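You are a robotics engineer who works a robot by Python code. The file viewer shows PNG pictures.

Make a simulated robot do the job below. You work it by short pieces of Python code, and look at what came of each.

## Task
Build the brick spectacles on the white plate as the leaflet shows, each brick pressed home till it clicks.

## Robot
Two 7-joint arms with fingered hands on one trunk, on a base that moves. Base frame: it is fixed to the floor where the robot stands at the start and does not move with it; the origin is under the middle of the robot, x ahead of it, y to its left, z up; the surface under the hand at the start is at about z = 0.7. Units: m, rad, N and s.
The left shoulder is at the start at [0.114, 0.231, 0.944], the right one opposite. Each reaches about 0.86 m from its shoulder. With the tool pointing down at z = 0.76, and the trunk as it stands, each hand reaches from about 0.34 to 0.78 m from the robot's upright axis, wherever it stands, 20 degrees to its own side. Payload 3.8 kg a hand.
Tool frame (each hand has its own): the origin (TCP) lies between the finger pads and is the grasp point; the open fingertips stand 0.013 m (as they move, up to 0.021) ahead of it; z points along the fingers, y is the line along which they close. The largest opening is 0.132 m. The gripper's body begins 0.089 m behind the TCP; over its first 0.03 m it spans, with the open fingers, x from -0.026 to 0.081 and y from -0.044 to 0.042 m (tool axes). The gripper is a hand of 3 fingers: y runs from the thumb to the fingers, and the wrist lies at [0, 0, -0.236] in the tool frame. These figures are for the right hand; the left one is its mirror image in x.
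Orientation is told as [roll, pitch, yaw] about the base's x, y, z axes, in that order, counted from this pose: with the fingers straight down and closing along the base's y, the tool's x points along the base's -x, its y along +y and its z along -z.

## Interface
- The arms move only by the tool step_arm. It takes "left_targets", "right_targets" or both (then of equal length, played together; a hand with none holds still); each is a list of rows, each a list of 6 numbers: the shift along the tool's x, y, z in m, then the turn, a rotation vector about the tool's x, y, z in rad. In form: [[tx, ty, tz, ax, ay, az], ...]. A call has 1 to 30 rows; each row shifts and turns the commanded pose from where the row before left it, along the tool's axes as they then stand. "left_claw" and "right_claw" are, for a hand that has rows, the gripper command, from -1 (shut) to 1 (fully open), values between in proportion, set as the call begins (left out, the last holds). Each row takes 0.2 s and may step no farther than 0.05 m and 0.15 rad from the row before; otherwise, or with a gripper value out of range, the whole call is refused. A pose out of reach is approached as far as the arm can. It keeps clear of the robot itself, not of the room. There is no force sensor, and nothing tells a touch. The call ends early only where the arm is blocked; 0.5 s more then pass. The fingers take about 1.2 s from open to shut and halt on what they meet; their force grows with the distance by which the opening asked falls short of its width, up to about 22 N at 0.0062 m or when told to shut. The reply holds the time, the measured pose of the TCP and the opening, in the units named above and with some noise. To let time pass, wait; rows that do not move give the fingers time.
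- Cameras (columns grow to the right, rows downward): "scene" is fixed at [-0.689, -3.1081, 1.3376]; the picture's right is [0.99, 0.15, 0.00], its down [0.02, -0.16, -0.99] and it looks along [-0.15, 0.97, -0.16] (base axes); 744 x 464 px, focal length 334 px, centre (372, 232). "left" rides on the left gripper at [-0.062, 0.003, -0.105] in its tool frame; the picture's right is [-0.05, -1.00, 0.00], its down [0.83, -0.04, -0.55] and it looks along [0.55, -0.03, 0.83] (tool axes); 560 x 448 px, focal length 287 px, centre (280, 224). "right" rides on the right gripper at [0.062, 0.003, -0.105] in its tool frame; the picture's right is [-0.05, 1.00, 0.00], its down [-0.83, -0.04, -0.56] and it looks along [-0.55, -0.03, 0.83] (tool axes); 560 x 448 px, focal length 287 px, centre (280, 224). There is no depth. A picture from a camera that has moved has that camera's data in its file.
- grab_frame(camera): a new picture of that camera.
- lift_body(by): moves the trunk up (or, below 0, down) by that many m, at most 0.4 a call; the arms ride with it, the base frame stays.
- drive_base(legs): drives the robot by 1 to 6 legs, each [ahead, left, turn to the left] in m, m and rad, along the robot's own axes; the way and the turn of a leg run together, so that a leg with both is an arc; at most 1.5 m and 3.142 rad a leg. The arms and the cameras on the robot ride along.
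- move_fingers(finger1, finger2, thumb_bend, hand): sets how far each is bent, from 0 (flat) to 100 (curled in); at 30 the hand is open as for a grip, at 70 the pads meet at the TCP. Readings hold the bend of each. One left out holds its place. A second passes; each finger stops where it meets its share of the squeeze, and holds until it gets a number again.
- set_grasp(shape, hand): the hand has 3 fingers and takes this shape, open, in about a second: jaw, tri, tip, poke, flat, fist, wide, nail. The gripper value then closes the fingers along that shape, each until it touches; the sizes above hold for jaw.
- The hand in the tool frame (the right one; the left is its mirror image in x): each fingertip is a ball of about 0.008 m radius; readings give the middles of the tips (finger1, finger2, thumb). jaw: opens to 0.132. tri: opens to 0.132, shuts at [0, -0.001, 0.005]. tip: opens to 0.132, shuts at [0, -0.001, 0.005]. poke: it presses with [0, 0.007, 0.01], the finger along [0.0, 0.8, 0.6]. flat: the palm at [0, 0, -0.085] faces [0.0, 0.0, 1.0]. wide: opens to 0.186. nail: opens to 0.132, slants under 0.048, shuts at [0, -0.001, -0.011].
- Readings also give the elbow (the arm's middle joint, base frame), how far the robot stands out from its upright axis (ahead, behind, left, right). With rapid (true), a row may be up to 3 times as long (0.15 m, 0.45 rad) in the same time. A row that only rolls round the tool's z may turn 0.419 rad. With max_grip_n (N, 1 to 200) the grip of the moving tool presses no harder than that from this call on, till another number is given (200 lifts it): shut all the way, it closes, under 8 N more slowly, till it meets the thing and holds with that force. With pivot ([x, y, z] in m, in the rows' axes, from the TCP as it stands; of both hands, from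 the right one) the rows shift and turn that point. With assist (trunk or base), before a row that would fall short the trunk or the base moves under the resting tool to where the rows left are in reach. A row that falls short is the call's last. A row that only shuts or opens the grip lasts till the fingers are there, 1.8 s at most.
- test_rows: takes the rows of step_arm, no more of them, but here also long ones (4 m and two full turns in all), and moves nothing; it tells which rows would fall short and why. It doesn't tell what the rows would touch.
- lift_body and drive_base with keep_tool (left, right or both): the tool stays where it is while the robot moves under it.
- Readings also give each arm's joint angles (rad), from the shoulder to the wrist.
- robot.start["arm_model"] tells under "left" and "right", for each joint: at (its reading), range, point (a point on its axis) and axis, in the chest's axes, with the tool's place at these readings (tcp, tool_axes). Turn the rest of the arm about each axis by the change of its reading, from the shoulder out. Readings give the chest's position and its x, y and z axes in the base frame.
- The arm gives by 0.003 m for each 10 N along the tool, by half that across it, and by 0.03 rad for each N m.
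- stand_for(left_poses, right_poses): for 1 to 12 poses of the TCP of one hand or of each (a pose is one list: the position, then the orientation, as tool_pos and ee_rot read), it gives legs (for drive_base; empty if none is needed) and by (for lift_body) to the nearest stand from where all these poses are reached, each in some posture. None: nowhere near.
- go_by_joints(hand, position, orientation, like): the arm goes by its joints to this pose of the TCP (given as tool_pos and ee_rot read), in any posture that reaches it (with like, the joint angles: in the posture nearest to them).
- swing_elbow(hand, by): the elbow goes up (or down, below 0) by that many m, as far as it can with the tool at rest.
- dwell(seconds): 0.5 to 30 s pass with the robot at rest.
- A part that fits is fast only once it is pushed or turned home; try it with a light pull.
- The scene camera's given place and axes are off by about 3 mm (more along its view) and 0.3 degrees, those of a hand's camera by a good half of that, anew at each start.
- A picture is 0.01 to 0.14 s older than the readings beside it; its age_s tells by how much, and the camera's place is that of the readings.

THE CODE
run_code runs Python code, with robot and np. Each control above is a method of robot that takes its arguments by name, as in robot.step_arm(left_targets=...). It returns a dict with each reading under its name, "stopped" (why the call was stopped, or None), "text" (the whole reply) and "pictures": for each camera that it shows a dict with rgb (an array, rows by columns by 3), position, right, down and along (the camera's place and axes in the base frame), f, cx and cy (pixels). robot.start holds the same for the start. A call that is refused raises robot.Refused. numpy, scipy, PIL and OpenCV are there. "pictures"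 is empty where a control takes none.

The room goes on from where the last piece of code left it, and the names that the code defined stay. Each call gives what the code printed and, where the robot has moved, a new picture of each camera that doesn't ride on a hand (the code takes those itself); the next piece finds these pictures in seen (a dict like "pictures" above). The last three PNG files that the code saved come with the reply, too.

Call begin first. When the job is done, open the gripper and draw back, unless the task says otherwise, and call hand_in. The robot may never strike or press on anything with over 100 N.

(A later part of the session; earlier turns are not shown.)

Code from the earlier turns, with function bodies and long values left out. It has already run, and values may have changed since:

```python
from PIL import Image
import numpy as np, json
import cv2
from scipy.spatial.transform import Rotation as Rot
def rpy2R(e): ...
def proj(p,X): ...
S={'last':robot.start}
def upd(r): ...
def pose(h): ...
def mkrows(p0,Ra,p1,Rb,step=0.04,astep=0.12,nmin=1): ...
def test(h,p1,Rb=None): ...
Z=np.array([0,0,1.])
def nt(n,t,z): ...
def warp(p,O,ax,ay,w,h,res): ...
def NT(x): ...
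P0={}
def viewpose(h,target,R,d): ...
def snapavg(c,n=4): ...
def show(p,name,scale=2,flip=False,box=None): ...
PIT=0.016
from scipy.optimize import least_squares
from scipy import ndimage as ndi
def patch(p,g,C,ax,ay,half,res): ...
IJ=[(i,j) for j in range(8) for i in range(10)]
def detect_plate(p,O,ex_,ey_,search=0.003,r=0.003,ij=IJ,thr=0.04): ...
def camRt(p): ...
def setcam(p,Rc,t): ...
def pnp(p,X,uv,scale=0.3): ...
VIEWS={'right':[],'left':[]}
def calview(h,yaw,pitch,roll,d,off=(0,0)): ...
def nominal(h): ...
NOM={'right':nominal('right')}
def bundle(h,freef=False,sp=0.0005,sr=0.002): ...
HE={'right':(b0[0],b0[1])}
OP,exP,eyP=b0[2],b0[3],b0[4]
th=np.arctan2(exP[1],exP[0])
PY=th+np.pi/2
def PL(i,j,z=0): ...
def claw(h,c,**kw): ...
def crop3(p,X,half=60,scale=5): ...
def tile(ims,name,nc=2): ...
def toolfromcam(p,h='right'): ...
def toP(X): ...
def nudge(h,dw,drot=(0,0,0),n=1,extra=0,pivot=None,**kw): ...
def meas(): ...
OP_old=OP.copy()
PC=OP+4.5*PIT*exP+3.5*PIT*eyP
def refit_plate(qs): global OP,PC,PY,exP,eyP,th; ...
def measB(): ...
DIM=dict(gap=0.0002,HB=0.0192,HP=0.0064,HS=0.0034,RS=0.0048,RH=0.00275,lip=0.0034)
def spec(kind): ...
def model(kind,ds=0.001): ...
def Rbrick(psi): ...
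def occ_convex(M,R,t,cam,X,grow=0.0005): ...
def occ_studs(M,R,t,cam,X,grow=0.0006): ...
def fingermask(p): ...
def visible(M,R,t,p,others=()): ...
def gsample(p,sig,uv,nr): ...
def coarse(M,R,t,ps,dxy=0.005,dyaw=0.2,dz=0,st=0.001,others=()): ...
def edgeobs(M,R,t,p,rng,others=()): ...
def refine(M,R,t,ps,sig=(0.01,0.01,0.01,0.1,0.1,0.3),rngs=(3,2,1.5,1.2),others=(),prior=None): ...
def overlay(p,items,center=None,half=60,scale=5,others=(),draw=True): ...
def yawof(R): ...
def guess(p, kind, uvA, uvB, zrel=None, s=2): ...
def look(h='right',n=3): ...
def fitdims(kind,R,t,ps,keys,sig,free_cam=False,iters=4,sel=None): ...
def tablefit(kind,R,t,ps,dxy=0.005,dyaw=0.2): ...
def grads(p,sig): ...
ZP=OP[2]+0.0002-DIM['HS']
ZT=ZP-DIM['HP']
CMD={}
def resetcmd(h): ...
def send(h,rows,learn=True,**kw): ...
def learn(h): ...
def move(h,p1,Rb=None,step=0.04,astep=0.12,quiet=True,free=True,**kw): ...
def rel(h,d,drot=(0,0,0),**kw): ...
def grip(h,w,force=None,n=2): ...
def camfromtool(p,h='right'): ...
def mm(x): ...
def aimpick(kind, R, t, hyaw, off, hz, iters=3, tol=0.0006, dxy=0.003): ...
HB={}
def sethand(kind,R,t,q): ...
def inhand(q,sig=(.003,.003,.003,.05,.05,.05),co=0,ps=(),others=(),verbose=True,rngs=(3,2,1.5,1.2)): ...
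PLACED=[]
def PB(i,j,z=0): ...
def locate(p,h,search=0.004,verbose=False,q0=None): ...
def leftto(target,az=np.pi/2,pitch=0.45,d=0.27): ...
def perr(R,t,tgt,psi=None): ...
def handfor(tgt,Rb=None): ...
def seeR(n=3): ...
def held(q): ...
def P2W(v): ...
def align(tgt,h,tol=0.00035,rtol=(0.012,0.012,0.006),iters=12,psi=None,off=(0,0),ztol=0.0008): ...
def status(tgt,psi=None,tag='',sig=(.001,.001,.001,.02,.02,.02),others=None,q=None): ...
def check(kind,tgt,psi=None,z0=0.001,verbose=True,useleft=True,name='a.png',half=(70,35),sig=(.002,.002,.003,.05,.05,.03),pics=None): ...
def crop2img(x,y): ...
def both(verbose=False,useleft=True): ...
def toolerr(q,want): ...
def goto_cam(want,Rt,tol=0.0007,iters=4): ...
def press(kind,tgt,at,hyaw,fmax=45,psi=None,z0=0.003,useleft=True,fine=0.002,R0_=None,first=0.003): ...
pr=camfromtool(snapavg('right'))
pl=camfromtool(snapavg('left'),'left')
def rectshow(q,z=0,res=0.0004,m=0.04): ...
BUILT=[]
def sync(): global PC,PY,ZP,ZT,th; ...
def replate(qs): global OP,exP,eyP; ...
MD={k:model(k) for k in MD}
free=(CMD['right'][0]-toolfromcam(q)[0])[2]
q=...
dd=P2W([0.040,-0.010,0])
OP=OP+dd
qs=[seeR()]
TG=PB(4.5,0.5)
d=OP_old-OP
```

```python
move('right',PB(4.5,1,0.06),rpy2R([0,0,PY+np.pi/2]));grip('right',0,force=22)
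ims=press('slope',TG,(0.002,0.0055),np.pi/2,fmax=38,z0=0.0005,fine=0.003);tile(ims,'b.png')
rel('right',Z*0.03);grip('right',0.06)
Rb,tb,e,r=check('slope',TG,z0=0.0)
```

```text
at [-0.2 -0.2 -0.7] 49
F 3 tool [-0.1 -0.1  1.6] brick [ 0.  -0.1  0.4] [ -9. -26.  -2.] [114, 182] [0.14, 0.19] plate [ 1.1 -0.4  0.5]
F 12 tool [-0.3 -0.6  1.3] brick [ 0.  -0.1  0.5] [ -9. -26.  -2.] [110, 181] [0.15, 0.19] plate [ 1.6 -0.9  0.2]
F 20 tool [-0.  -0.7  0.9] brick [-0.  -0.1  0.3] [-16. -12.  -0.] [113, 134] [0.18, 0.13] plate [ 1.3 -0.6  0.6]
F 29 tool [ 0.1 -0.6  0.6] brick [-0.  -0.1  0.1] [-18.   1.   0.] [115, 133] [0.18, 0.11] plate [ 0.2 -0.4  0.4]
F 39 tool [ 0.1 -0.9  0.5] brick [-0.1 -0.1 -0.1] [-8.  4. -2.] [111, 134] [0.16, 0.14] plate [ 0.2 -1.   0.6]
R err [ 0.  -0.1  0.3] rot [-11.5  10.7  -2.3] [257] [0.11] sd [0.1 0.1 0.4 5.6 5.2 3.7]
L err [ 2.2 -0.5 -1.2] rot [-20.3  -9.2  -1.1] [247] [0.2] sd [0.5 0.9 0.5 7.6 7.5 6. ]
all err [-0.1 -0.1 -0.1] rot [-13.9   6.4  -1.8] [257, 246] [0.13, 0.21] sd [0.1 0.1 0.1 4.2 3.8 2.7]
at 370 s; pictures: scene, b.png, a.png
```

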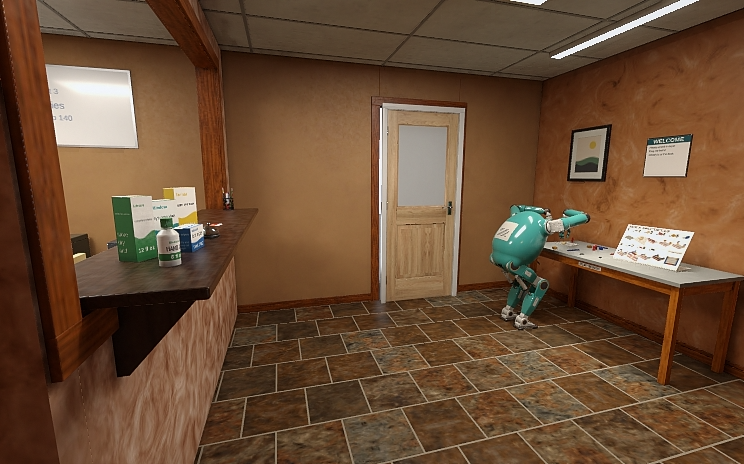

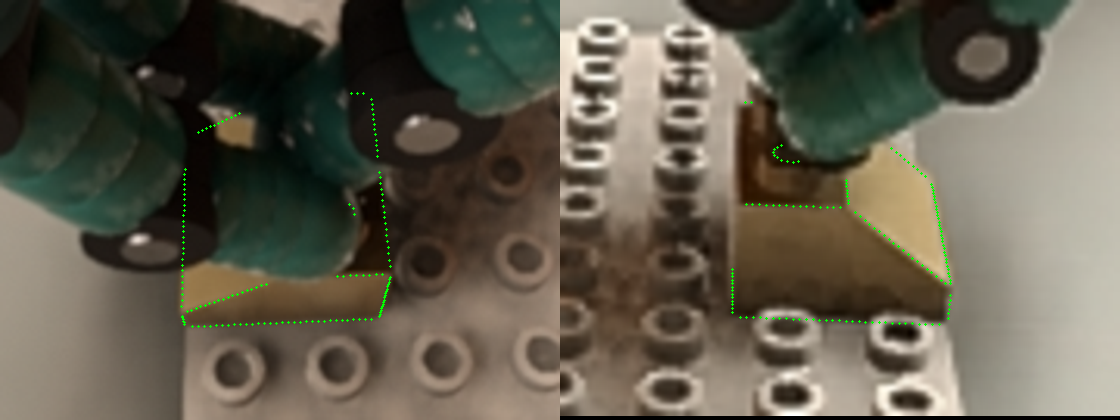

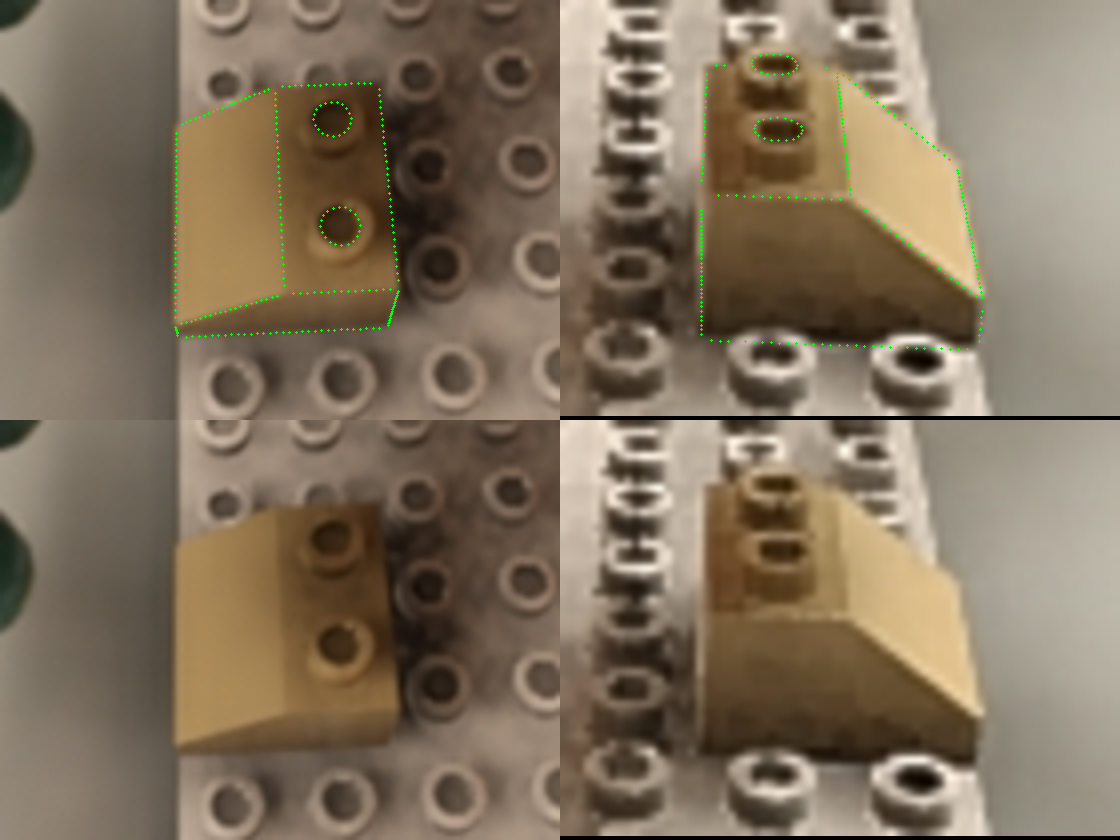

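```python
move('right',nt(0.72,-0.25,0.86),rpy2R([0,0,PY]))
def leftpose(target,az,pitch,dist,height):
    # camera at horizontal distance dist from target, height over the table; az=pi: from the front
    R=Rot.from_euler('z',PY+az).as_matrix()@rpy2R([0,pitch,0])
    cam=np.array([target[0]+dist*np.cos(PY+az),target[1]+dist*np.sin(PY+az),ZT+height])
    return cam-R@HE['left'][0],R
q,R=leftpose(PB(4.5,-0.5),np.pi,0.6,0.14,0.085)
print(q,NT(q),[ (q+R@np.array([x,y,-0.005])).round(3) for x in(-.02,.02) for y in (-.11,.11)])
test('left',q,R)
```

```text
[0.62336915 0.25784537 0.73359956] [ 0.67433062 -0.01874954  0.73359956] [array([0.545, 0.337, 0.726]), array([0.67 , 0.156, 0.726]), array([0.572, 0.356, 0.749]), array([0.697, 0.175, 0.749])]
left hand would fall short: row 6 (row 6: joint 6, 7 at its end (1 is at the shoulder); short by 0.021 m and 0.209 rad; another posture of the arm reaches the last pose; with assist the robot looks for a place from which the rows are in reach)
left fingertips at the last pose, as now bent (base frame): [[0.666, 0.165, 0.738], [0.682, 0.177, 0.752], [0.558, 0.337, 0.747]]
at 373 s; pictures: scene
```

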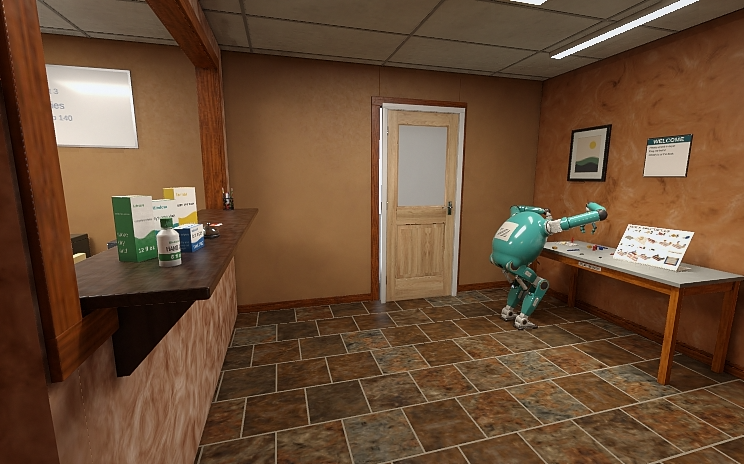

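```python
def reach(h,q,R):
    p0,Ra=CMD[h];t=robot.test_rows(**{h+'_targets':mkrows(p0,Ra,np.array(q),R,0.1,0.3)})['text']
    ok='every row' in t
    if not ok: print(t[:170])
    return ok
for az in (2.7,2.5,2.35):
    q,R=leftpose(PB(4.5,-0.5),az,0.6,0.15,0.09)
    if reach('left',q,R): break
print(az,q,[toP(q+R@np.array([x,y,-0.005])).round() for x in(-.02,.02) for y in (-.11,.11)])
move('left',q+Z*0.05,R);move('left',q,R,quiet=False)
ql=locate(look('left',6),'left',search=0.004,verbose=True)
R1,t1,inf=refine(MD['slope'],Rbrick(PY),TG,[ql],sig=(.0002,.0002,.003,.03,.03,.01));print([mm(x) for x in perr(R1,t1,TG)],inf)
overlay(ql,[(MD['slope'],R1,t1)],half=70,scale=8,draw=False).save('a.png')
```

```text
2.7 [0.60900807 0.26638809 0.73859956] [array([-50., -11.,  23.]), array([ 149., -105.,   23.]), array([-36.,  19.,  45.]), array([163., -75.,  45.])]
t 376.7 left [0.6095 0.2691 0.7388] [ 0.     0.598 -2.979] w 0.1854 stopped None
left studs 63 13 in 10 med 0.088 shift [ 2.3 -5.3 -4.8]
[array([-0.3,  0. , -1.3]), array([48.2, -8.3, -0.8])] {'sd': array([0.0001831 , 0.00008974, 0.0001183 , 0.00510379, 0.00644589, 0.00436541]), 'n': [250], 'med': [0.33]}
at 377 s; pictures: scene, a.png
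```

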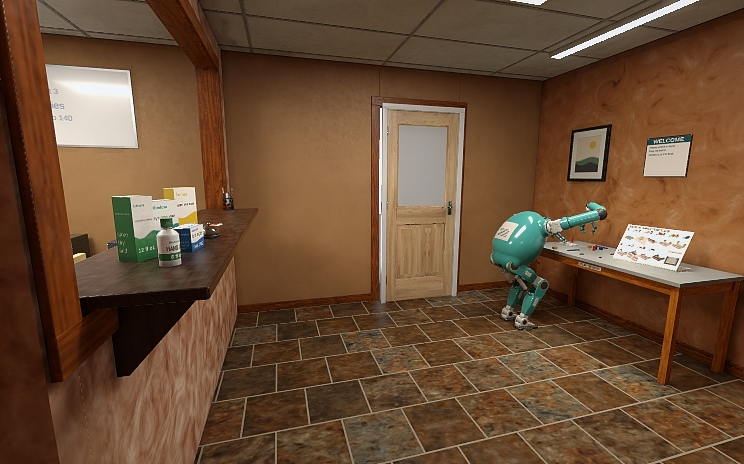

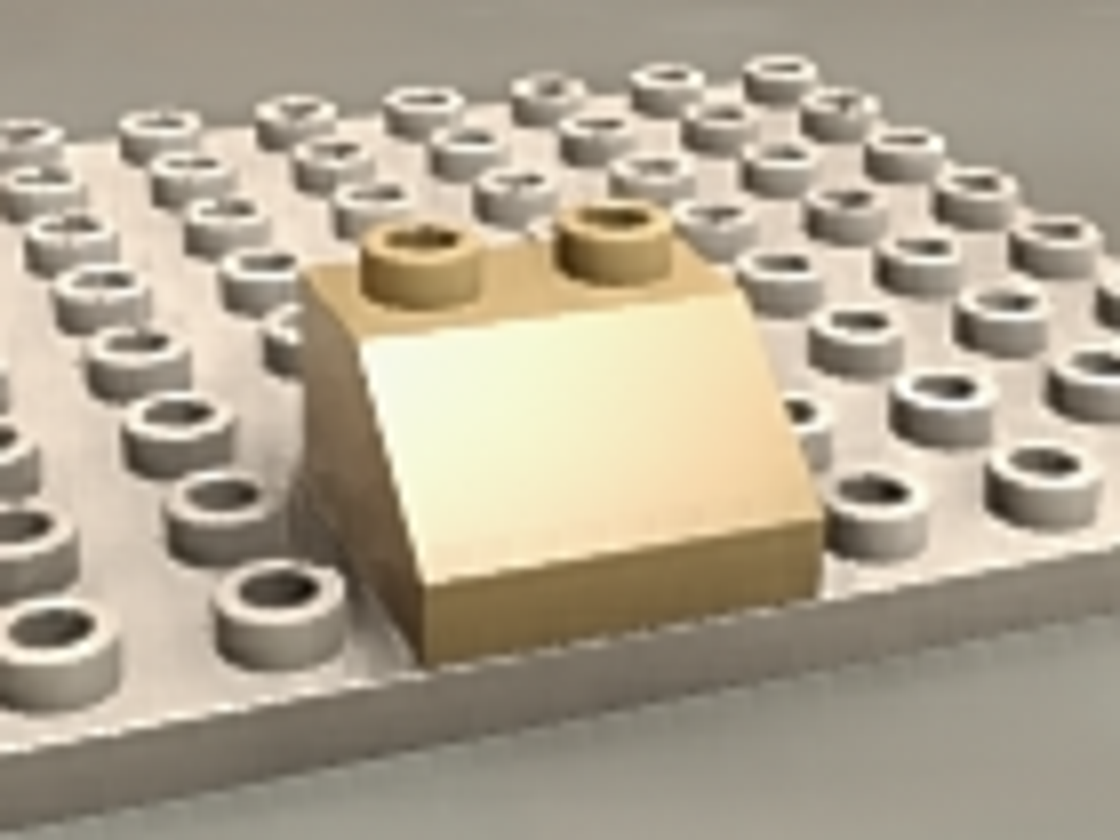

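```python
rel('left',Z*0.06)
VIEWS['left']=[]
for az,pit,roll,d in [(2.6,0.1,0,0.24),(2.1,0,0.2,0.25),(1.57,0,0,0.22),(1.57,0.3,0,0.25),(1.57,0.1,-0.25,0.26),(0.8,0,0,0.23),(0.2,0,0,0.24),(1.2,0.2,0,0.3)]:
    R=Rot.from_euler('z',PY+az).as_matrix()@rpy2R([roll,pit,0]);q=viewpose('left',PC,R,d)
    if not reach('left',q,R): continue
    move('left',q,R);ql=locate(look('left'),'left',search=0.006,verbose=True)
    if ql['nin']>55: VIEWS['left'].append(ql)
def fitHE(h):
    tc,Rc=HE[h]
    def f(x):
        out=[x[:3]/0.005,x[6:9]/0.0007]
        for q in VIEWS[h]:
            pt,Rt=q['tool'];Rw,tw=camRt(q)
            out+=[((pt+Rt@(tc+x[:3])+q['pos0']+Rt@(tc+x[:3]-NOM[h][0]))/2+x[6:9]-tw)/0.0006,Rot.from_matrix(Rt@Rc@Rot.from_rotvec(x[3:6]).as_matrix()@Rw.T).as_rotvec()/0.002]
        return np.concatenate(out)
    s=least_squares(f,np.zeros(9));print(mm(s.x),np.sqrt((s.fun**2).mean()))
    HE[h]=(tc+s.x[:3],Rc@Rot.from_rotvec(s.x[3:6]).as_matrix());print(HE[h][0])
fitHE('left')
```

```text
left studs 71 71 in 71 med 0.044 shift [ 4.1 -3.6  0.2]
left studs 74 74 in 74 med 0.039 shift [ 2.3 -4.3  1.3]
left studs 74 74 in 74 med 0.044 shift [-1.4 -4.5 -0.1]
left studs 72 72 in 72 med 0.05 shift [-0.8 -5.5  0.9]
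left studs 74 74 in 74 med 0.055 shift [-0.4 -5.1 -0.8]
left studs 74 74 in 74 med 0.044 shift [-3.1 -2.7 -0.7]
left studs 75 75 in 75 med 0.038 shift [-4.6  0.4 -0.1]
left studs 72 72 in 72 med 0.053 shift [-1.5 -3.8  1.4]
[ 3.3  3.7  0.1  2.7  5.  -3.8  0.6 -0.   0.1] 0.7406050154530321
[-0.06331705  0.00282375 -0.10556947]
at 395 s; pictures: scene
```

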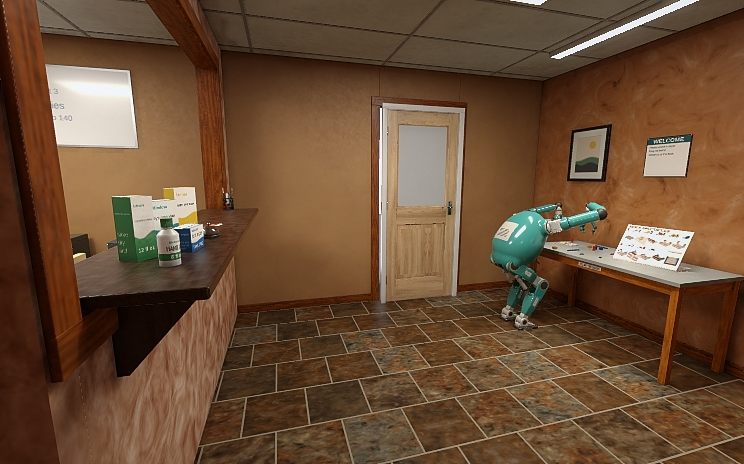

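```python
leftto(PB(4.5,2,0.015),d=0.30)
tw=(P0['win1a']+P0['win1b'])/2;tw[2]=ZT;Rw_=Rbrick(0.88+np.pi/2)
ps_=[];ims=[]
for yaw in (2.3,0.88,-0.55):
    Rs=rpy2R([0,0,yaw]);q=viewpose('right',tw+Z*0.02,Rs,0.2)
    if not reach('right',q,Rs): continue
    move('right',q,Rs);ps_.append(look())
Rb,tb=coarse(MD['win'],Rw_,tw,ps_,0.006,0.16)
Rb,tb,inf=refine(MD['win'],Rb,tb,ps_,sig=(.01,.01,.001,.002,.002,.3));print(tb,yawof(Rb),inf)
tile([overlay(q,[(MD['win'],Rb,tb)],half=75,scale=3.7) for q in ps_],'a.png')
```

```text
t 395.9 left [0.5831 0.4205 0.8054] [-0.002  0.448  2.173] w 0.1854 stopped None
[0.83150572 0.06736692 0.69764206] 2.397471599676026 {'sd': array([0.0000504 , 0.00005465, 0.00005974, 0.001422  , 0.00144785, 0.0014656 ]), 'n': [287, 224, 283], 'med': [0.23, 0.44, 0.24]}
at 407 s; pictures: scene, a.png
```

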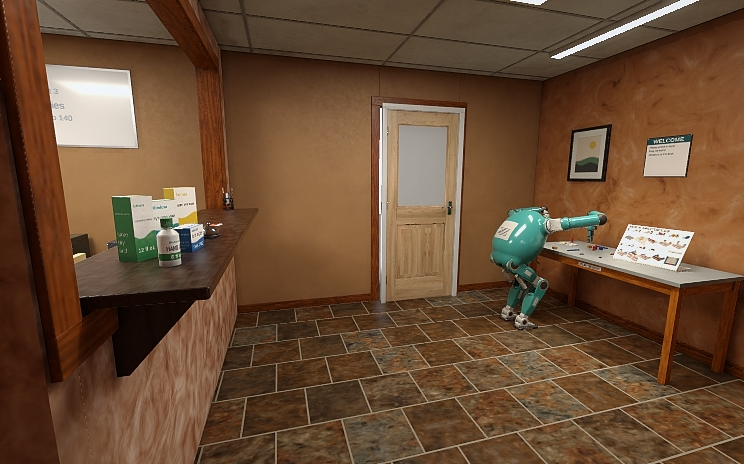

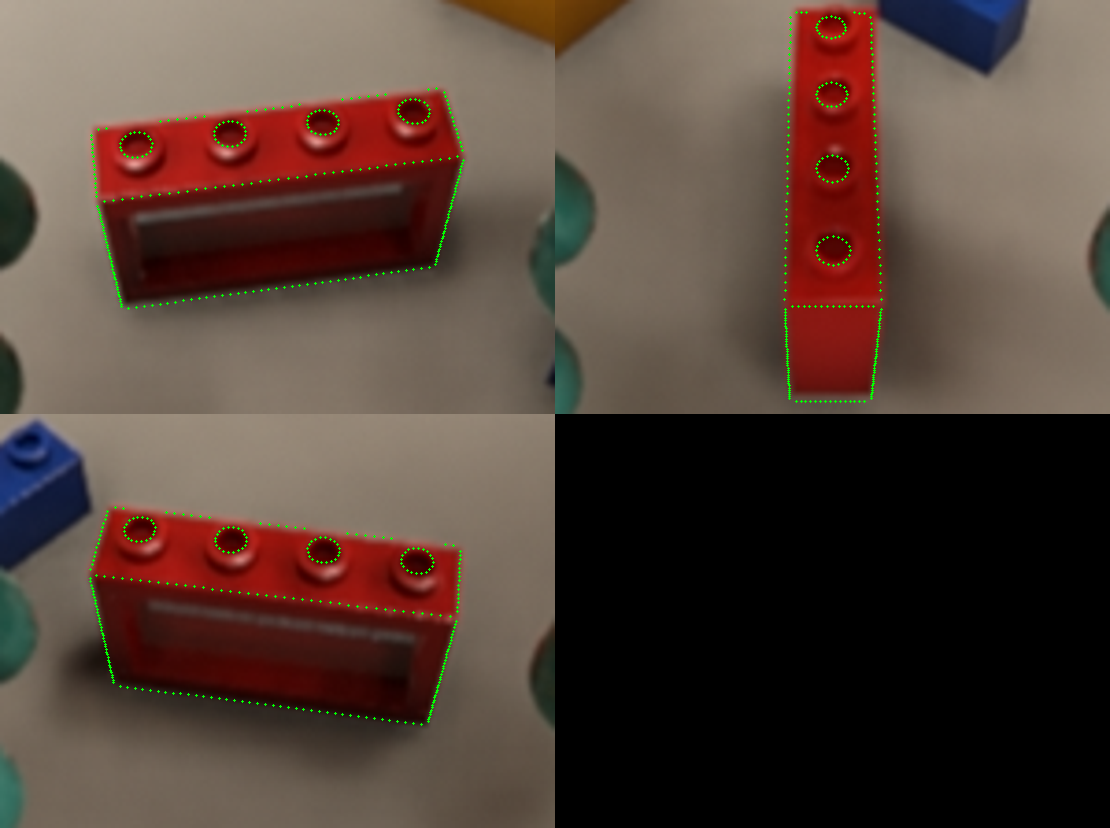

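```python
def approach(kind,R,t,hyaw,off,hz,openw,shape='jaw',hover=0.028,dxy=0.004):
    Rh=rpy2R([0,0,yawof(R)+hyaw]);c=t+R@np.array([off[0],off[1],0])
    move('right',np.array([*c[:2],max(ZT+hz+0.06,0.78)]),Rh)
    if S['last']['right_shape']!=shape: upd(robot.set_grasp(shape=shape,hand='right'))
    grip('right',openw,force=22)
    move('right',c+Z*(hz+hover),Rh,step=0.02)
    R,t,q=aimpick(kind,R,t,hyaw,off,hz+hover,iters=2,tol=0.001,dxy=dxy)
    return R,t,q
def descend(kind,R,t,hyaw,off,hz,hover=0.028,iters=3):
    move('right',CMD['right'][0]-Z*hover,step=0.01)
    R,t,q=aimpick(kind,R,t,hyaw,off,hz,iters=iters,dxy=0.002)
    sethand(kind,R,t,q);return R,t,q
def closelift(force=22,half=100,first=7):
    kind=HB['kind'];print('before',mm(HB['t']))
    r=grip('right',0,force=first,n=3)
    if force>first: r=grip('right',0,force=force,n=1)
    print(r['right_width'],r['right_fingertips'])
    q=look();R,t=inhand(q,co=0.002,sig=(.002,.002,.0005,.02,.02,.03));ims=[overlay(q,[(MD[kind],R,t)],half=half,scale=280/half)]
    rel('right',Z*0.024,step=0.008)
    q=look();R,t=inhand(q,sig=(.002,.002,.0005,.03,.03,.03));ims.append(overlay(q,[(MD[kind],R,t)],half=half,scale=280/half))
    print('w',S['last']['right_width']);tile(ims,'a.png')
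Rb=Rbrick(yawof(Rb)-np.pi)
hz=0.0384-0.003+0.0045
Rb,tb,q=approach('win',Rb,tb,np.pi/2,(0,0),hz,0.036)
Rb,tb,q=descend('win',Rb,tb,np.pi/2,(0,0),hz)
closelift(18,half=120)
```

```text
brick [0.8319 0.0669 0.698 ] -0.756 [275] [0.27] err tool axes [ 1.1  0.9 -0.8] yaw -0.008 tilt [0. 0.]
brick [0.8325 0.0667 0.6988] -0.757 [274] [0.29] err tool axes [-0.3 -0.2  0.9] yaw 0.0 tilt [0. 0.]
brick [0.8316 0.0669 0.6981] -0.757 [270] [0.27] err tool axes [-0.2 -0.   0.8] yaw 0.001 tilt [0. 0.]
before [-0.2 -0.  40.7]
0.0117 [[0.0119, 0.0141, 0.0049], [-0.0124, 0.0138, 0.0054], [0.0004, -0.0133, 0.0046]]
in hand [-0.1 -1.1 40.3] tilt [-4.6 40.1] yaw -1.58 [243] [0.21] sd [0.09 0.09 0.17 2.28 2.49 1.76]
in hand [-0.2 -1.1 40.2] tilt [ 1.  39.4] yaw -1.584 [240] [0.17] sd [0.1  0.09 0.16 2.35 2.39 1.69]
w 0.0118
at 422 s; pictures: scene, a.png
```

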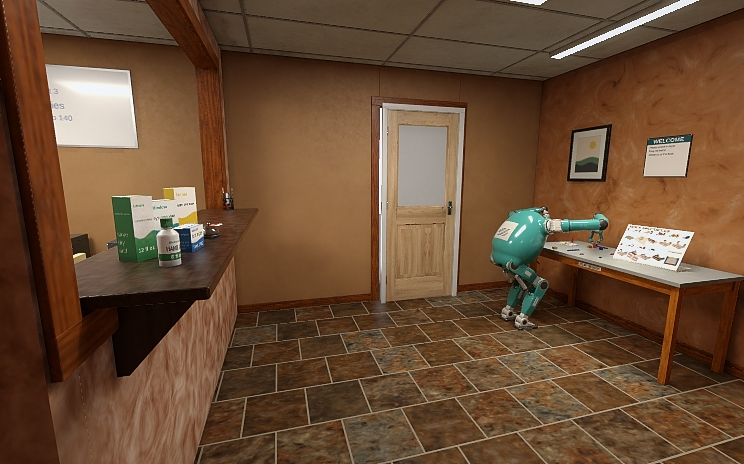

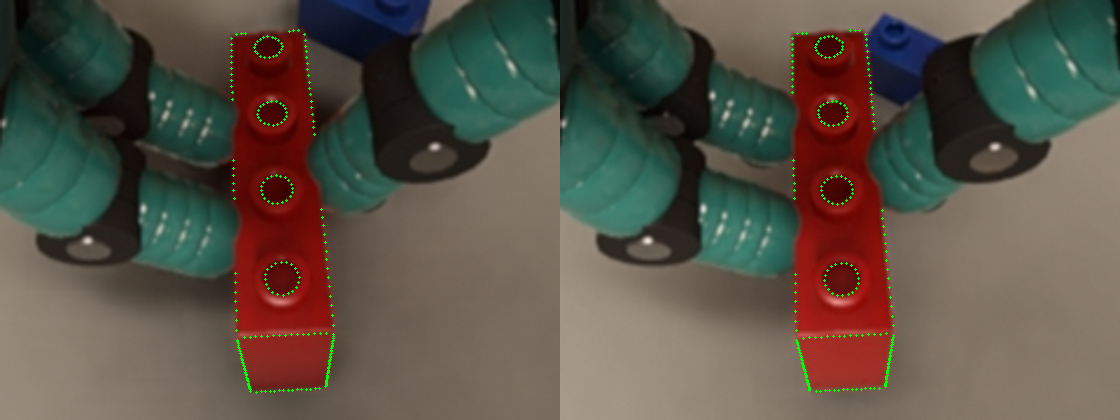

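```python
def stereo(tgt,psi=None,name='a.png',half=(110,50),sig=(.002,.002,.002,.03,.03,.03),useleft=True,update=True):
    qr,ql=both(useleft=useleft);M=MD[HB['kind']];old=dict(HB)
    R,t=inhand(qr,ps=[ql] if useleft else [],sig=sig,others=PLACED)
    if not update: HB.update(old)
    e,r=perr(R,t,tgt,psi);print('err',mm(e),'rot',mm(r),'plate',mm(qr['shift']))
    if name: tile([overlay(q,[(M,R,t)],half=h,scale=280/h,others=PLACED) for q,h in zip([qr,ql] if useleft else [qr],half)],name)
    return qr,ql,R,t
def carry(tgt,h,off=(0,0),clear=0.07):
    p=CMD['right'][0];zc=ZP+clear+HB['t'][2]
    if p[2]<zc: move('right',[p[0],p[1],zc],step=0.02)
    q,Rt=handfor(tgt+P2W([off[0],off[1],h]))
    move('right',[q[0],q[1],max(zc,q[2])],Rt)
    move('right',q,Rt,step=0.02)
TG=PB(1.5,0)
carry(TG,0.027,off=(-0.002,0))
stereo(TG);
```

```text
right studs 69 37 in 37 med 0.05 shift [ 0.8 -1.3 -0.9]
in hand [-0.2 -1.1 40.2] tilt [-10.1  36.6] yaw -1.586 [244, 228] [0.21, 0.3] sd [0.08 0.1  0.07 2.25 2.05 1.11]
err [-1.7  0.3 26.6] rot [  0.9 -11.9  -5.7] plate [ 0.8 -1.3 -0.9]
at 428 s; pictures: scene, a.png
```

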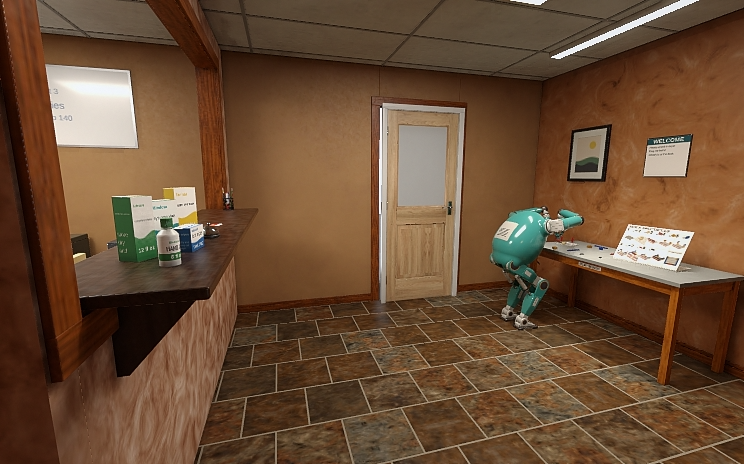

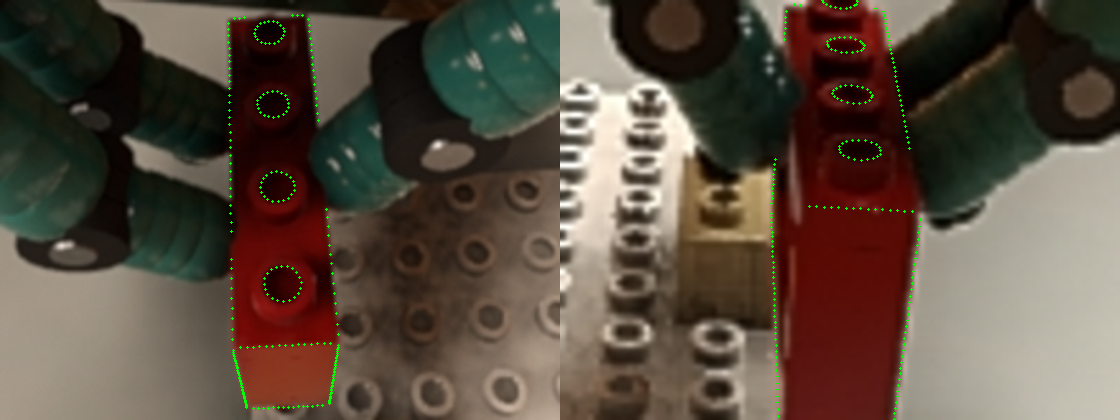

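```python
def align(tgt,h,tol=0.0005,rtol=(0.010,0.008,0.006),iters=10,psi=None,off=(0,0),ztol=0.0009):
    for it in range(iters):
        q=seeR();R,t=held(q);e,r=perr(R,t,tgt,psi);e=e-[off[0],off[1],h]
        okr=(np.abs(r)<rtol);good=(np.abs(e[:2])<tol).all() and abs(e[2])<ztol and okr.all()
        if good or it==iters-1:
            print('aligned' if good else 'NOT aligned',it,'err',mm(e),'rot',mm(r),'studs',q['nin'],'plate',mm(q['shift']));return q,good
        g=np.where(np.abs(e)>0.0012,0.9,0.6);d=-e*g*(np.abs(e)>[tol*.4,tol*.4,ztol*.7]);dr=P2W(-r*np.where(np.abs(r)>0.012,0.9,0.7)*(~okr))
        arm=toolfromcam(q)[0]-t
        rel('right',P2W(d)+np.cross(dr,arm),dr,step=0.01,free=False)
def insert(tgt,fmax=40,useleft=True,psi=None,half=(110,50),big=0.0025,slipmax=0.002):
    M=MD[HB['kind']];q=seeR();free=(CMD['right'][0]-toolfromcam(q)[0])[2];F=0;R,t=held(q);zb=perr(R,t,tgt,psi)[0][2];zs=[]
    for k in range(25):
        rel('right',-Z*(0.0015 if zb>0.0036 or F<5 else big),free=False,step=0.002)
        qr,ql=both(useleft=useleft);Rr,tr=held(qr);e0,_=perr(Rr,tr,tgt,psi)
        F=(free-(CMD['right'][0]-toolfromcam(qr)[0])[2])/0.0003
        R,t,inf=refine(M,Rr,tr,[qr,ql] if useleft else [qr],sig=(.001,.001,.001,.03,.03,.02),rngs=(4,2.5,1.5,1.2),others=PLACED)
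        e,r=perr(R,t,tgt,psi);zb=e[2]
        print('F %.0f'%F,'hand',mm(e0),'brick',mm(e),mm(r).round(),inf['med'],'plate',mm(qr['shift']),'w',S['last']['right_width'])
        if F>8 and zb>0.0039: print('stuck on top');break
        if F>fmax-big/0.0006 or S['last']['stopped'] or np.linalg.norm(qr['shift'])>0.0045 or abs(e[2]-e0[2])>slipmax: break
    tile([overlay(q,[(M,R,t)],half=h,scale=280/h,others=PLACED) for q,h in zip([qr,ql] if useleft else [qr],half)],'a.png')
    rel('right',Z*max(0,(F-4)*0.0003),free=False,step=0.004)
    return e,r
q,ok=align(TG,0.024,off=(-0.0012,0),tol=0.0007)
rel('right',-Z*0.0175,step=0.005,free=False)
stereo(TG,name=None)
q,ok=align(TG,0.0062,off=(-0.0002,0))
if ok: insert(TG,fmax=42)
```

```text
right studs 69 37 in 37 med 0.049 shift [ 1.  -1.2 -0.6]
right studs 68 36 in 35 med 0.051 shift [ 1.  -1.6  0.6]
aligned 1 err [0.4 0.6 0.1] rot [-2.9 -3.9  0.6] studs 35 plate [ 1.  -1.6  0.6]
right studs 68 33 in 33 med 0.047 shift [ 0.2 -1.6 -0.4]
in hand [-0.  -1.1 40.2] tilt [-13.5  36.9] yaw -1.587 [221, 222] [0.23, 0.22] sd [0.1  0.13 0.07 2.89 2.58 1.09]
err [-0.4  0.8  6.1] rot [-2.5 -7.  -0.1] plate [ 0.2 -1.6 -0.4]
right studs 68 34 in 33 med 0.05 shift [ 0.  -1.5 -0.4]
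right studs 69 33 in 33 med 0.044 shift [ 0.8 -1.1 -0.1]
aligned 1 err [-0.5  0.  -0. ] rot [-1.8 -6.7 -0.3] studs 33 plate [ 0.8 -1.1 -0.1]
right studs 69 33 in 33 med 0.045 shift [ 0.8 -1.1 -0.1]
right studs 69 34 in 32 med 0.04 shift [ 0.7 -1.4  0.6]
F 0 hand [-0.7  0.1  4.7] brick [-0.1 -0.3  4.7] [-22. -24.   6.] [0.19, 0.21] plate [ 0.7 -1.4  0.6] w 0.0118
right studs 68 34 in 34 med 0.051 shift [ 0.6 -1.1 -0.1]
F 2 hand [ 0.1 -0.3  3.9] brick [ 0.1 -0.5  4.2] [-17.  -5.   6.] [0.2, 0.27] plate [ 0.6 -1.1 -0.1] w 0.0119
right studs 68 34 in 33 med 0.044 shift [ 1.  -1.  -0.1]
F 4 hand [0.  0.7 2.9] brick [0.6 0.  3.1] [-36. -22.  -4.] [0.19, 0.28] plate [ 1.  -1.  -0.1] w 0.0119
right studs 68 34 in 31 med 0.05 shift [ 0.9 -0.9 -0.1]
F 8 hand [0.  0.7 2.5] brick [ 0.6 -0.   3.1] [-35. -21.  -4.] [0.22, 0.24] plate [ 0.9 -0.9 -0.1] w 0.0121
right studs 67 33 in 32 med 0.039 shift [ 0.7 -0.7 -0.1]
F 12 hand [-0.5  0.9  1.3] brick [ 0.3 -0.1  2.2] [-43. -30.  -5.] [0.26, 0.23] plate [ 0.7 -0.7 -0.1] w 0.0128
right studs 67 33 in 32 med 0.048 shift [ 0.2 -1.  -1.1]
F 15 hand [-0.4  0.7 -0.3] brick [ 0.2 -0.   0.8] [-31. -23.  -4.] [0.25, 0.21] plate [ 0.2 -1.  -1.1] w 0.0128
right studs 68 33 in 32 med 0.061 shift [ 1.  -1.6 -0.8]
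F 20 hand [ 0.1  0.6 -1.3] brick [ 0.4 -0.1  0.1] [-30.  -9.  -6.] [0.23, 0.26] plate [ 1.  -1.6 -0.8] w 0.0128
right studs 67 32 in 32 med 0.049 shift [ 0.1 -2.1 -0.7]
F 26 hand [ 0.  -0.  -1.9] brick [ 0.3 -0.   0.1] [-12.  -8.  -5.] [0.24, 0.22] plate [ 0.1 -2.1 -0.7] w 0.0129
right studs 67 31 in 27 med 0.048 shift [ 0.5  4.5 -2.4]
left studs 60 49 in 31 med 0.192 shift [-4.6  2.2 -7.8]
F -15 hand [  0.5   0.1 -16.8] brick [  0.5  -1.9 -16.7] [-69. -44.  -3.] [0.45, 0.67] plate [ 0.5  4.5 -2.4] w 0.0059
at 444 s; pictures: scene, a.png
```

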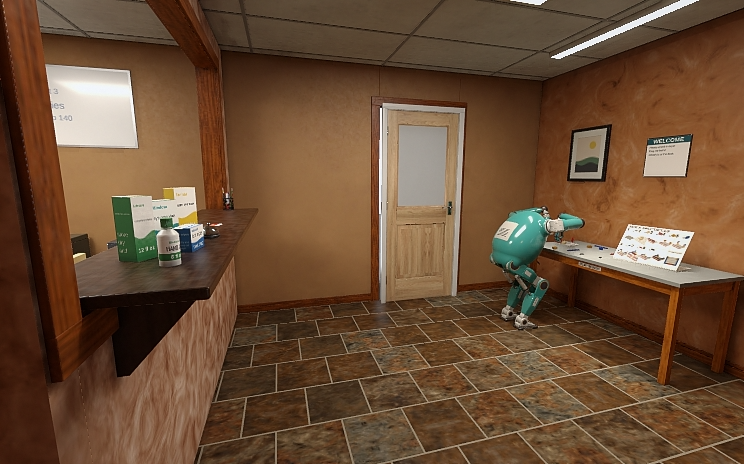

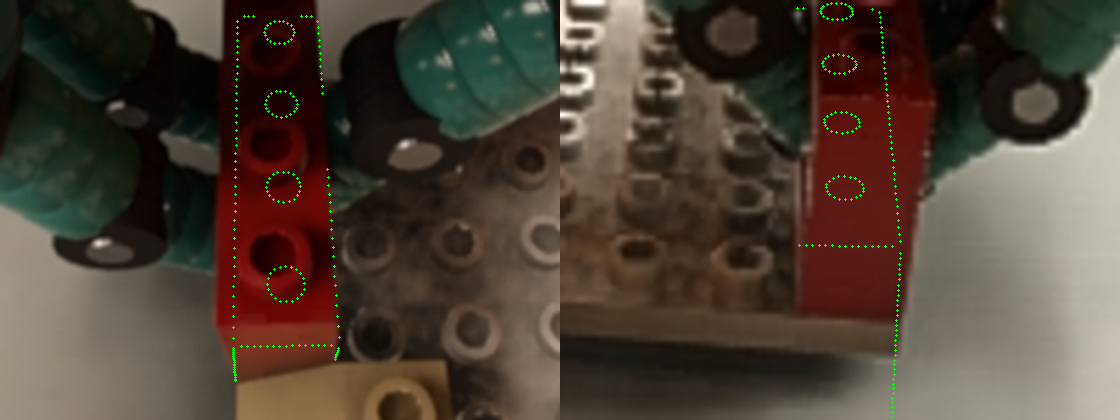

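```python
grip('right',0.045,force=22,n=3)
print(S['last']['right_width'],pose('right')[0]-CMD['right'][0])
rel('right',Z*0.06,step=0.015,free=False)
HB['kind']=None
upd(robot.dwell(seconds=0.5))
pr=camfromtool(snapavg('right'));pl=camfromtool(snapavg('left'),'left')
show(pl,'b.png',1.6,True)
tile([rectshow(pr),rectshow(pl)],'a.png')
```

```text
0.0457 [0.00037832 0.00009782 0.00024269]
at 449 s; pictures: scene, b.png, a.png
```

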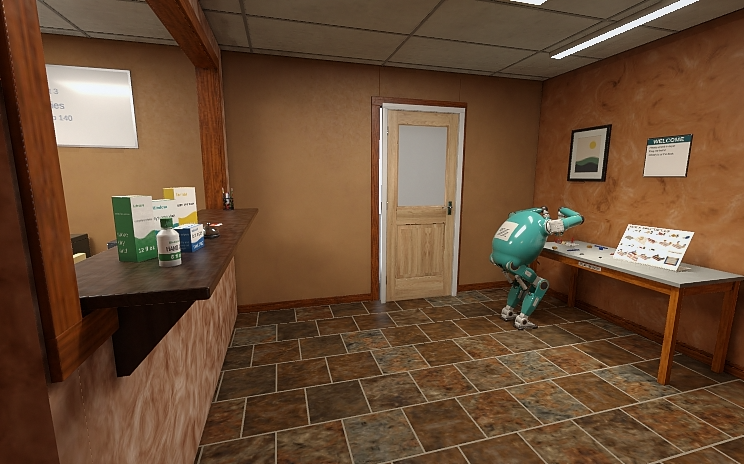

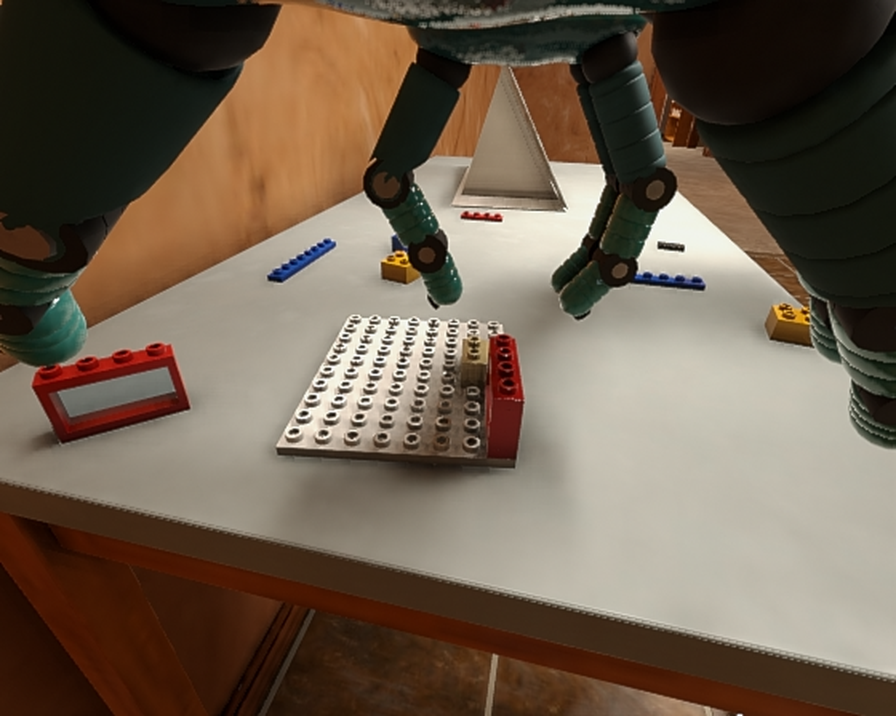

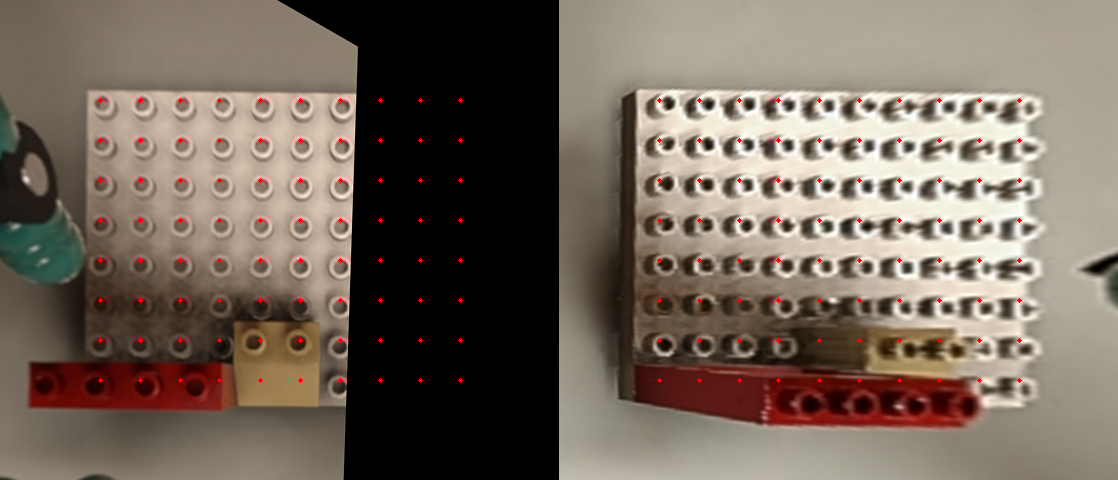

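```python
def locate(p,h,search=0.004,verbose=False,q0=None):
    q=p
    if q0 is not None: q=setcam(p,*camRt(q0))
    X=np.array([PL(i,j) for i,j in IJ]);occ=np.zeros(len(X),bool)
    items=list(PLACED)
    if HB.get('kind') and 'cur' in HB: items.append((MD[HB['kind']],*HB['cur']))
    for M2,R2,t2 in items: occ|=occ_convex(M2,R2,t2,q['position'],X,grow=0.0035)|occ_studs(M2,R2,t2,q['position'],X,grow=0.003)
    fm=ndi.binary_dilation(fingermask(p),iterations=3);u=proj(q,X);uv=np.clip(u.astype(int),0,[559,447]);occ|=fm[uv[:,1],uv[:,0]]|(u[:,0]<12)|(u[:,0]>548)|(u[:,1]<12)|(u[:,1]>436)
    ij=[k for k,o in zip(IJ,occ) if not o]
    for s in (search,0.0012):
        D=detect_plate(q,OP,exP,eyP,search=s,r=0.0028,ij=ij,thr=0.08)
        if len(D)<5: raise RuntimeError('plate lost '+h)
        X=OP+D[:,:1]*PIT*exP+D[:,1:2]*PIT*eyP
        q,res,x=pnp(q,X,D[:,2:4],1.0);q,res,x=pnp(q,X,D[:,2:4],0.2)
    q['D']=D;q['res']=res;q['nin']=int((np.linalg.norm(res,axis=1)<0.4).sum())
    q['shift']=q['position']-p['position']
    if verbose or q['nin']<0.55*len(ij) or q['nin']<12: print(h,'studs',len(ij),len(D),'in',q['nin'],'med',np.median(np.abs(res)).round(3),'shift',mm(q['shift']))
    return q
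BUILT.append(('win',1.5,0,0));sync()
replate([locate(pr,'right',search=0.005,verbose=True)])
TG=PB(1.5,0)
check('win',TG,z0=0,half=(110,50),name=None)
grip('right',0,force=22)
ims=press('win',TG,(0,0.0005),np.pi/2,fmax=38,z0=0.0005,fine=0.003)
rel('right',Z*0.03);grip('right',0.06)
check('win',TG,z0=0,half=(110,50));
```

```text
right studs 43 39 in 39 med 0.047 shift [ 2.8  1.6 -0.1]
plate moved [-0.3 -2.2  0.1] turned -0.0119
R err [1.3 0.2 1. ] rot [  7.2 -25.1  -1.1] [241] [0.26] sd [0.3 0.3 0.4 5.  6.7 2. ]
L err [ 2.1  0.2 -1.1] rot [  5.4 -15.8   2.6] [250] [0.17] sd [0.3 0.6 0.4 4.3 3.8 2.6]
all err [ 0.5  0.3 -0.1] rot [  8.6 -13.6  -2.5] [237, 268] [0.26, 0.26] sd [0.1 0.1 0.1 3.5 3.  1.3]
at [ 0.7 -0.6 -0. ] 40
F -0 tool [1.1 0.  1.4] brick [0.7 0.1 0. ] [  2. -16.  -7.] [129, 175] [0.22, 0.21] plate [-0.7 -0.9  0.3]
F 9 tool [ 0.8 -0.2  1. ] brick [ 0.5 -0.   0.2] [  2. -14.  -4.] [127, 171] [0.21, 0.27] plate [-0.8 -1.1  0.3]
F 18 tool [ 0.9 -0.3  0.8] brick [0.5 0.1 0.1] [  2. -13.  -6.] [126, 177] [0.18, 0.28] plate [-0.1 -0.7 -0.1]
F 27 tool [ 0.8 -0.3  0.7] brick [ 0.4 -0.1  0.2] [-4. -9. -6.] [126, 174] [0.2, 0.18] plate [ 0.  -0.9 -0.2]
F 36 tool [ 0.8 -1.1  0.2] brick [0.4 0.  0.2] [ 2. -8. -6.] [130, 163] [0.19, 0.26] plate [-0.4 -0.9  0.3]
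left studs 67 21 in 16 med 0.165 shift [-2.1  6.8 -7.1]
R err [0.6 0.  0.5] rot [  4.  -11.3  -4.9] [233] [0.19] sd [0.3 0.3 0.4 5.7 5.8 1.9]
L err [1.  0.1 0.3] rot [  5.6 -39.6  -5.9] [268] [0.21] sd [0.3 0.6 0.4 4.7 3.9 2.5]
all err [ 1.3  0.1 -0.1] rot [  6.6 -30.7  -4.7] [234, 267] [0.18, 0.21] sd [0.1 0.2 0.1 4.1 3.2 1.2]
at 466 s; pictures: scene, a.png
```

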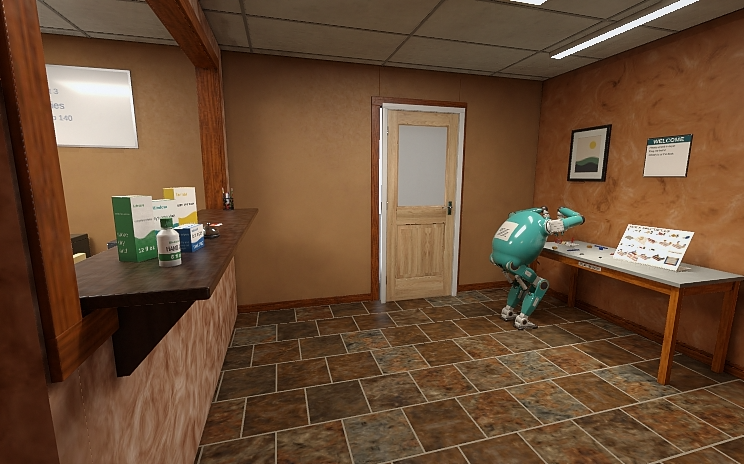

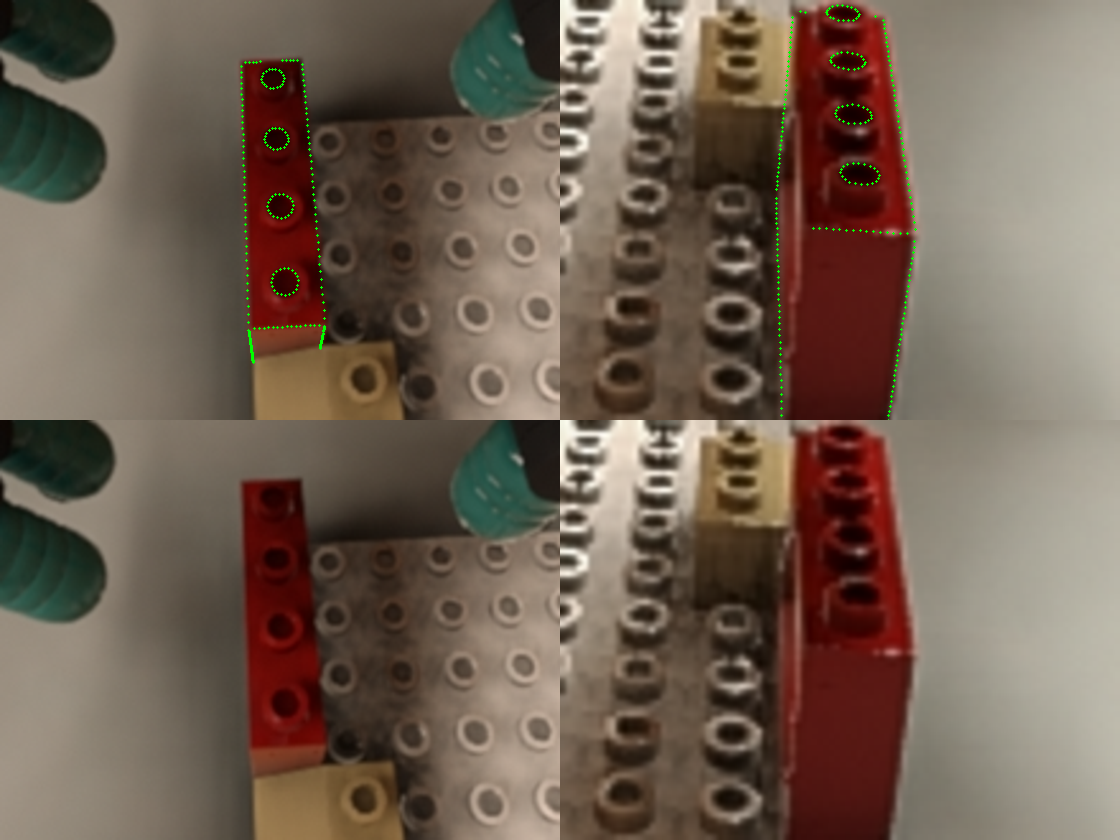

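```python
def locateL(p,verbose=False):
    best=None;Rw,tw=camRt(p)
    for dd in (0,0.002,-0.002):
        try:
            import io,contextlib
            with contextlib.redirect_stdout(io.StringIO()): q=locate(p,'left',search=0.0035,q0=setcam(p,Rw,tw+dd*p['down']))
        except RuntimeError: continue
        sc=q['D'][np.linalg.norm(q['res'],axis=1)<0.3,4].sum()
        if best is None or sc>best[0]: best=(sc,q)
        if q['nin']>0.9*len(q['D']) and q['nin']>35 and np.median(np.abs(q['res']))<0.08: break
    q=best[1]
    if verbose or q['nin']<20 or np.median(np.abs(q['res']))>0.11: print('left',len(q['D']),q['nin'],np.median(np.abs(q['res'])).round(3),mm(q['shift']))
    return q
def both(verbose=False,useleft=True):
    upd(robot.dwell(seconds=0.5))
    pr=camfromtool(snapavg('right',3))
    if HB.get('kind'):
        tt,Rt=toolfromcam(pr);HB['cur']=(Rt@HB['R'],tt+Rt@HB['t'])
    qr=locate(pr,'right',verbose=verbose)
    ql=locateL(camfromtool(snapavg('left',3),'left'),verbose) if useleft else None
    return qr,ql
qr,ql=both(True);replate([qr,ql])
pl=look('left')
Rb,tb=guess(pl,'win',(51,371),(158,348),s=1.6)
Rb,tb,inf=tablefit('win',Rb,tb,[pl],0.005,0.08);print(tb,NT(tb),yawof(Rb),inf)
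for y in (yawof(Rb)+np.pi/2,yawof(Rb)-np.pi/2):
    print(y,reach('right',tb+Z*0.04,rpy2R([0,0,y])))
```

```text
right studs 47 46 in 45 med 0.049 shift [ 0.2 -1.4 -0.5]
left 66 64 0.061 [-1.5  0.8 -2.2]
plate moved [-32.3  56.7   1.4] turned 1.3672
[0.80070287 0.44256004 0.69864172] [0.91157142 0.07760171 0.69864172] -0.36741716504161887 {'sd': array([0.00041326, 0.00009618, 0.00022757, 0.0017941 , 0.00192725, 0.00696   ]), 'n': [271], 'med': [0.13]}
right hand would fall short: row 2, 3, 4 (row 2: the arm is stretched; short by 0.014 m and 0.052 rad; no clear posture reaches the last pose from here; it does with the 
1.2033791617532776 False
right hand would fall short: row 3, 4, 5, 6, 7, 8 (row 3: joint 7 at its end (1 is at the shoulder); short by 0.009 m and 0.087 rad; no clear posture reaches the last pos
-1.9382134918365155 False
at 467 s; pictures: scene
```

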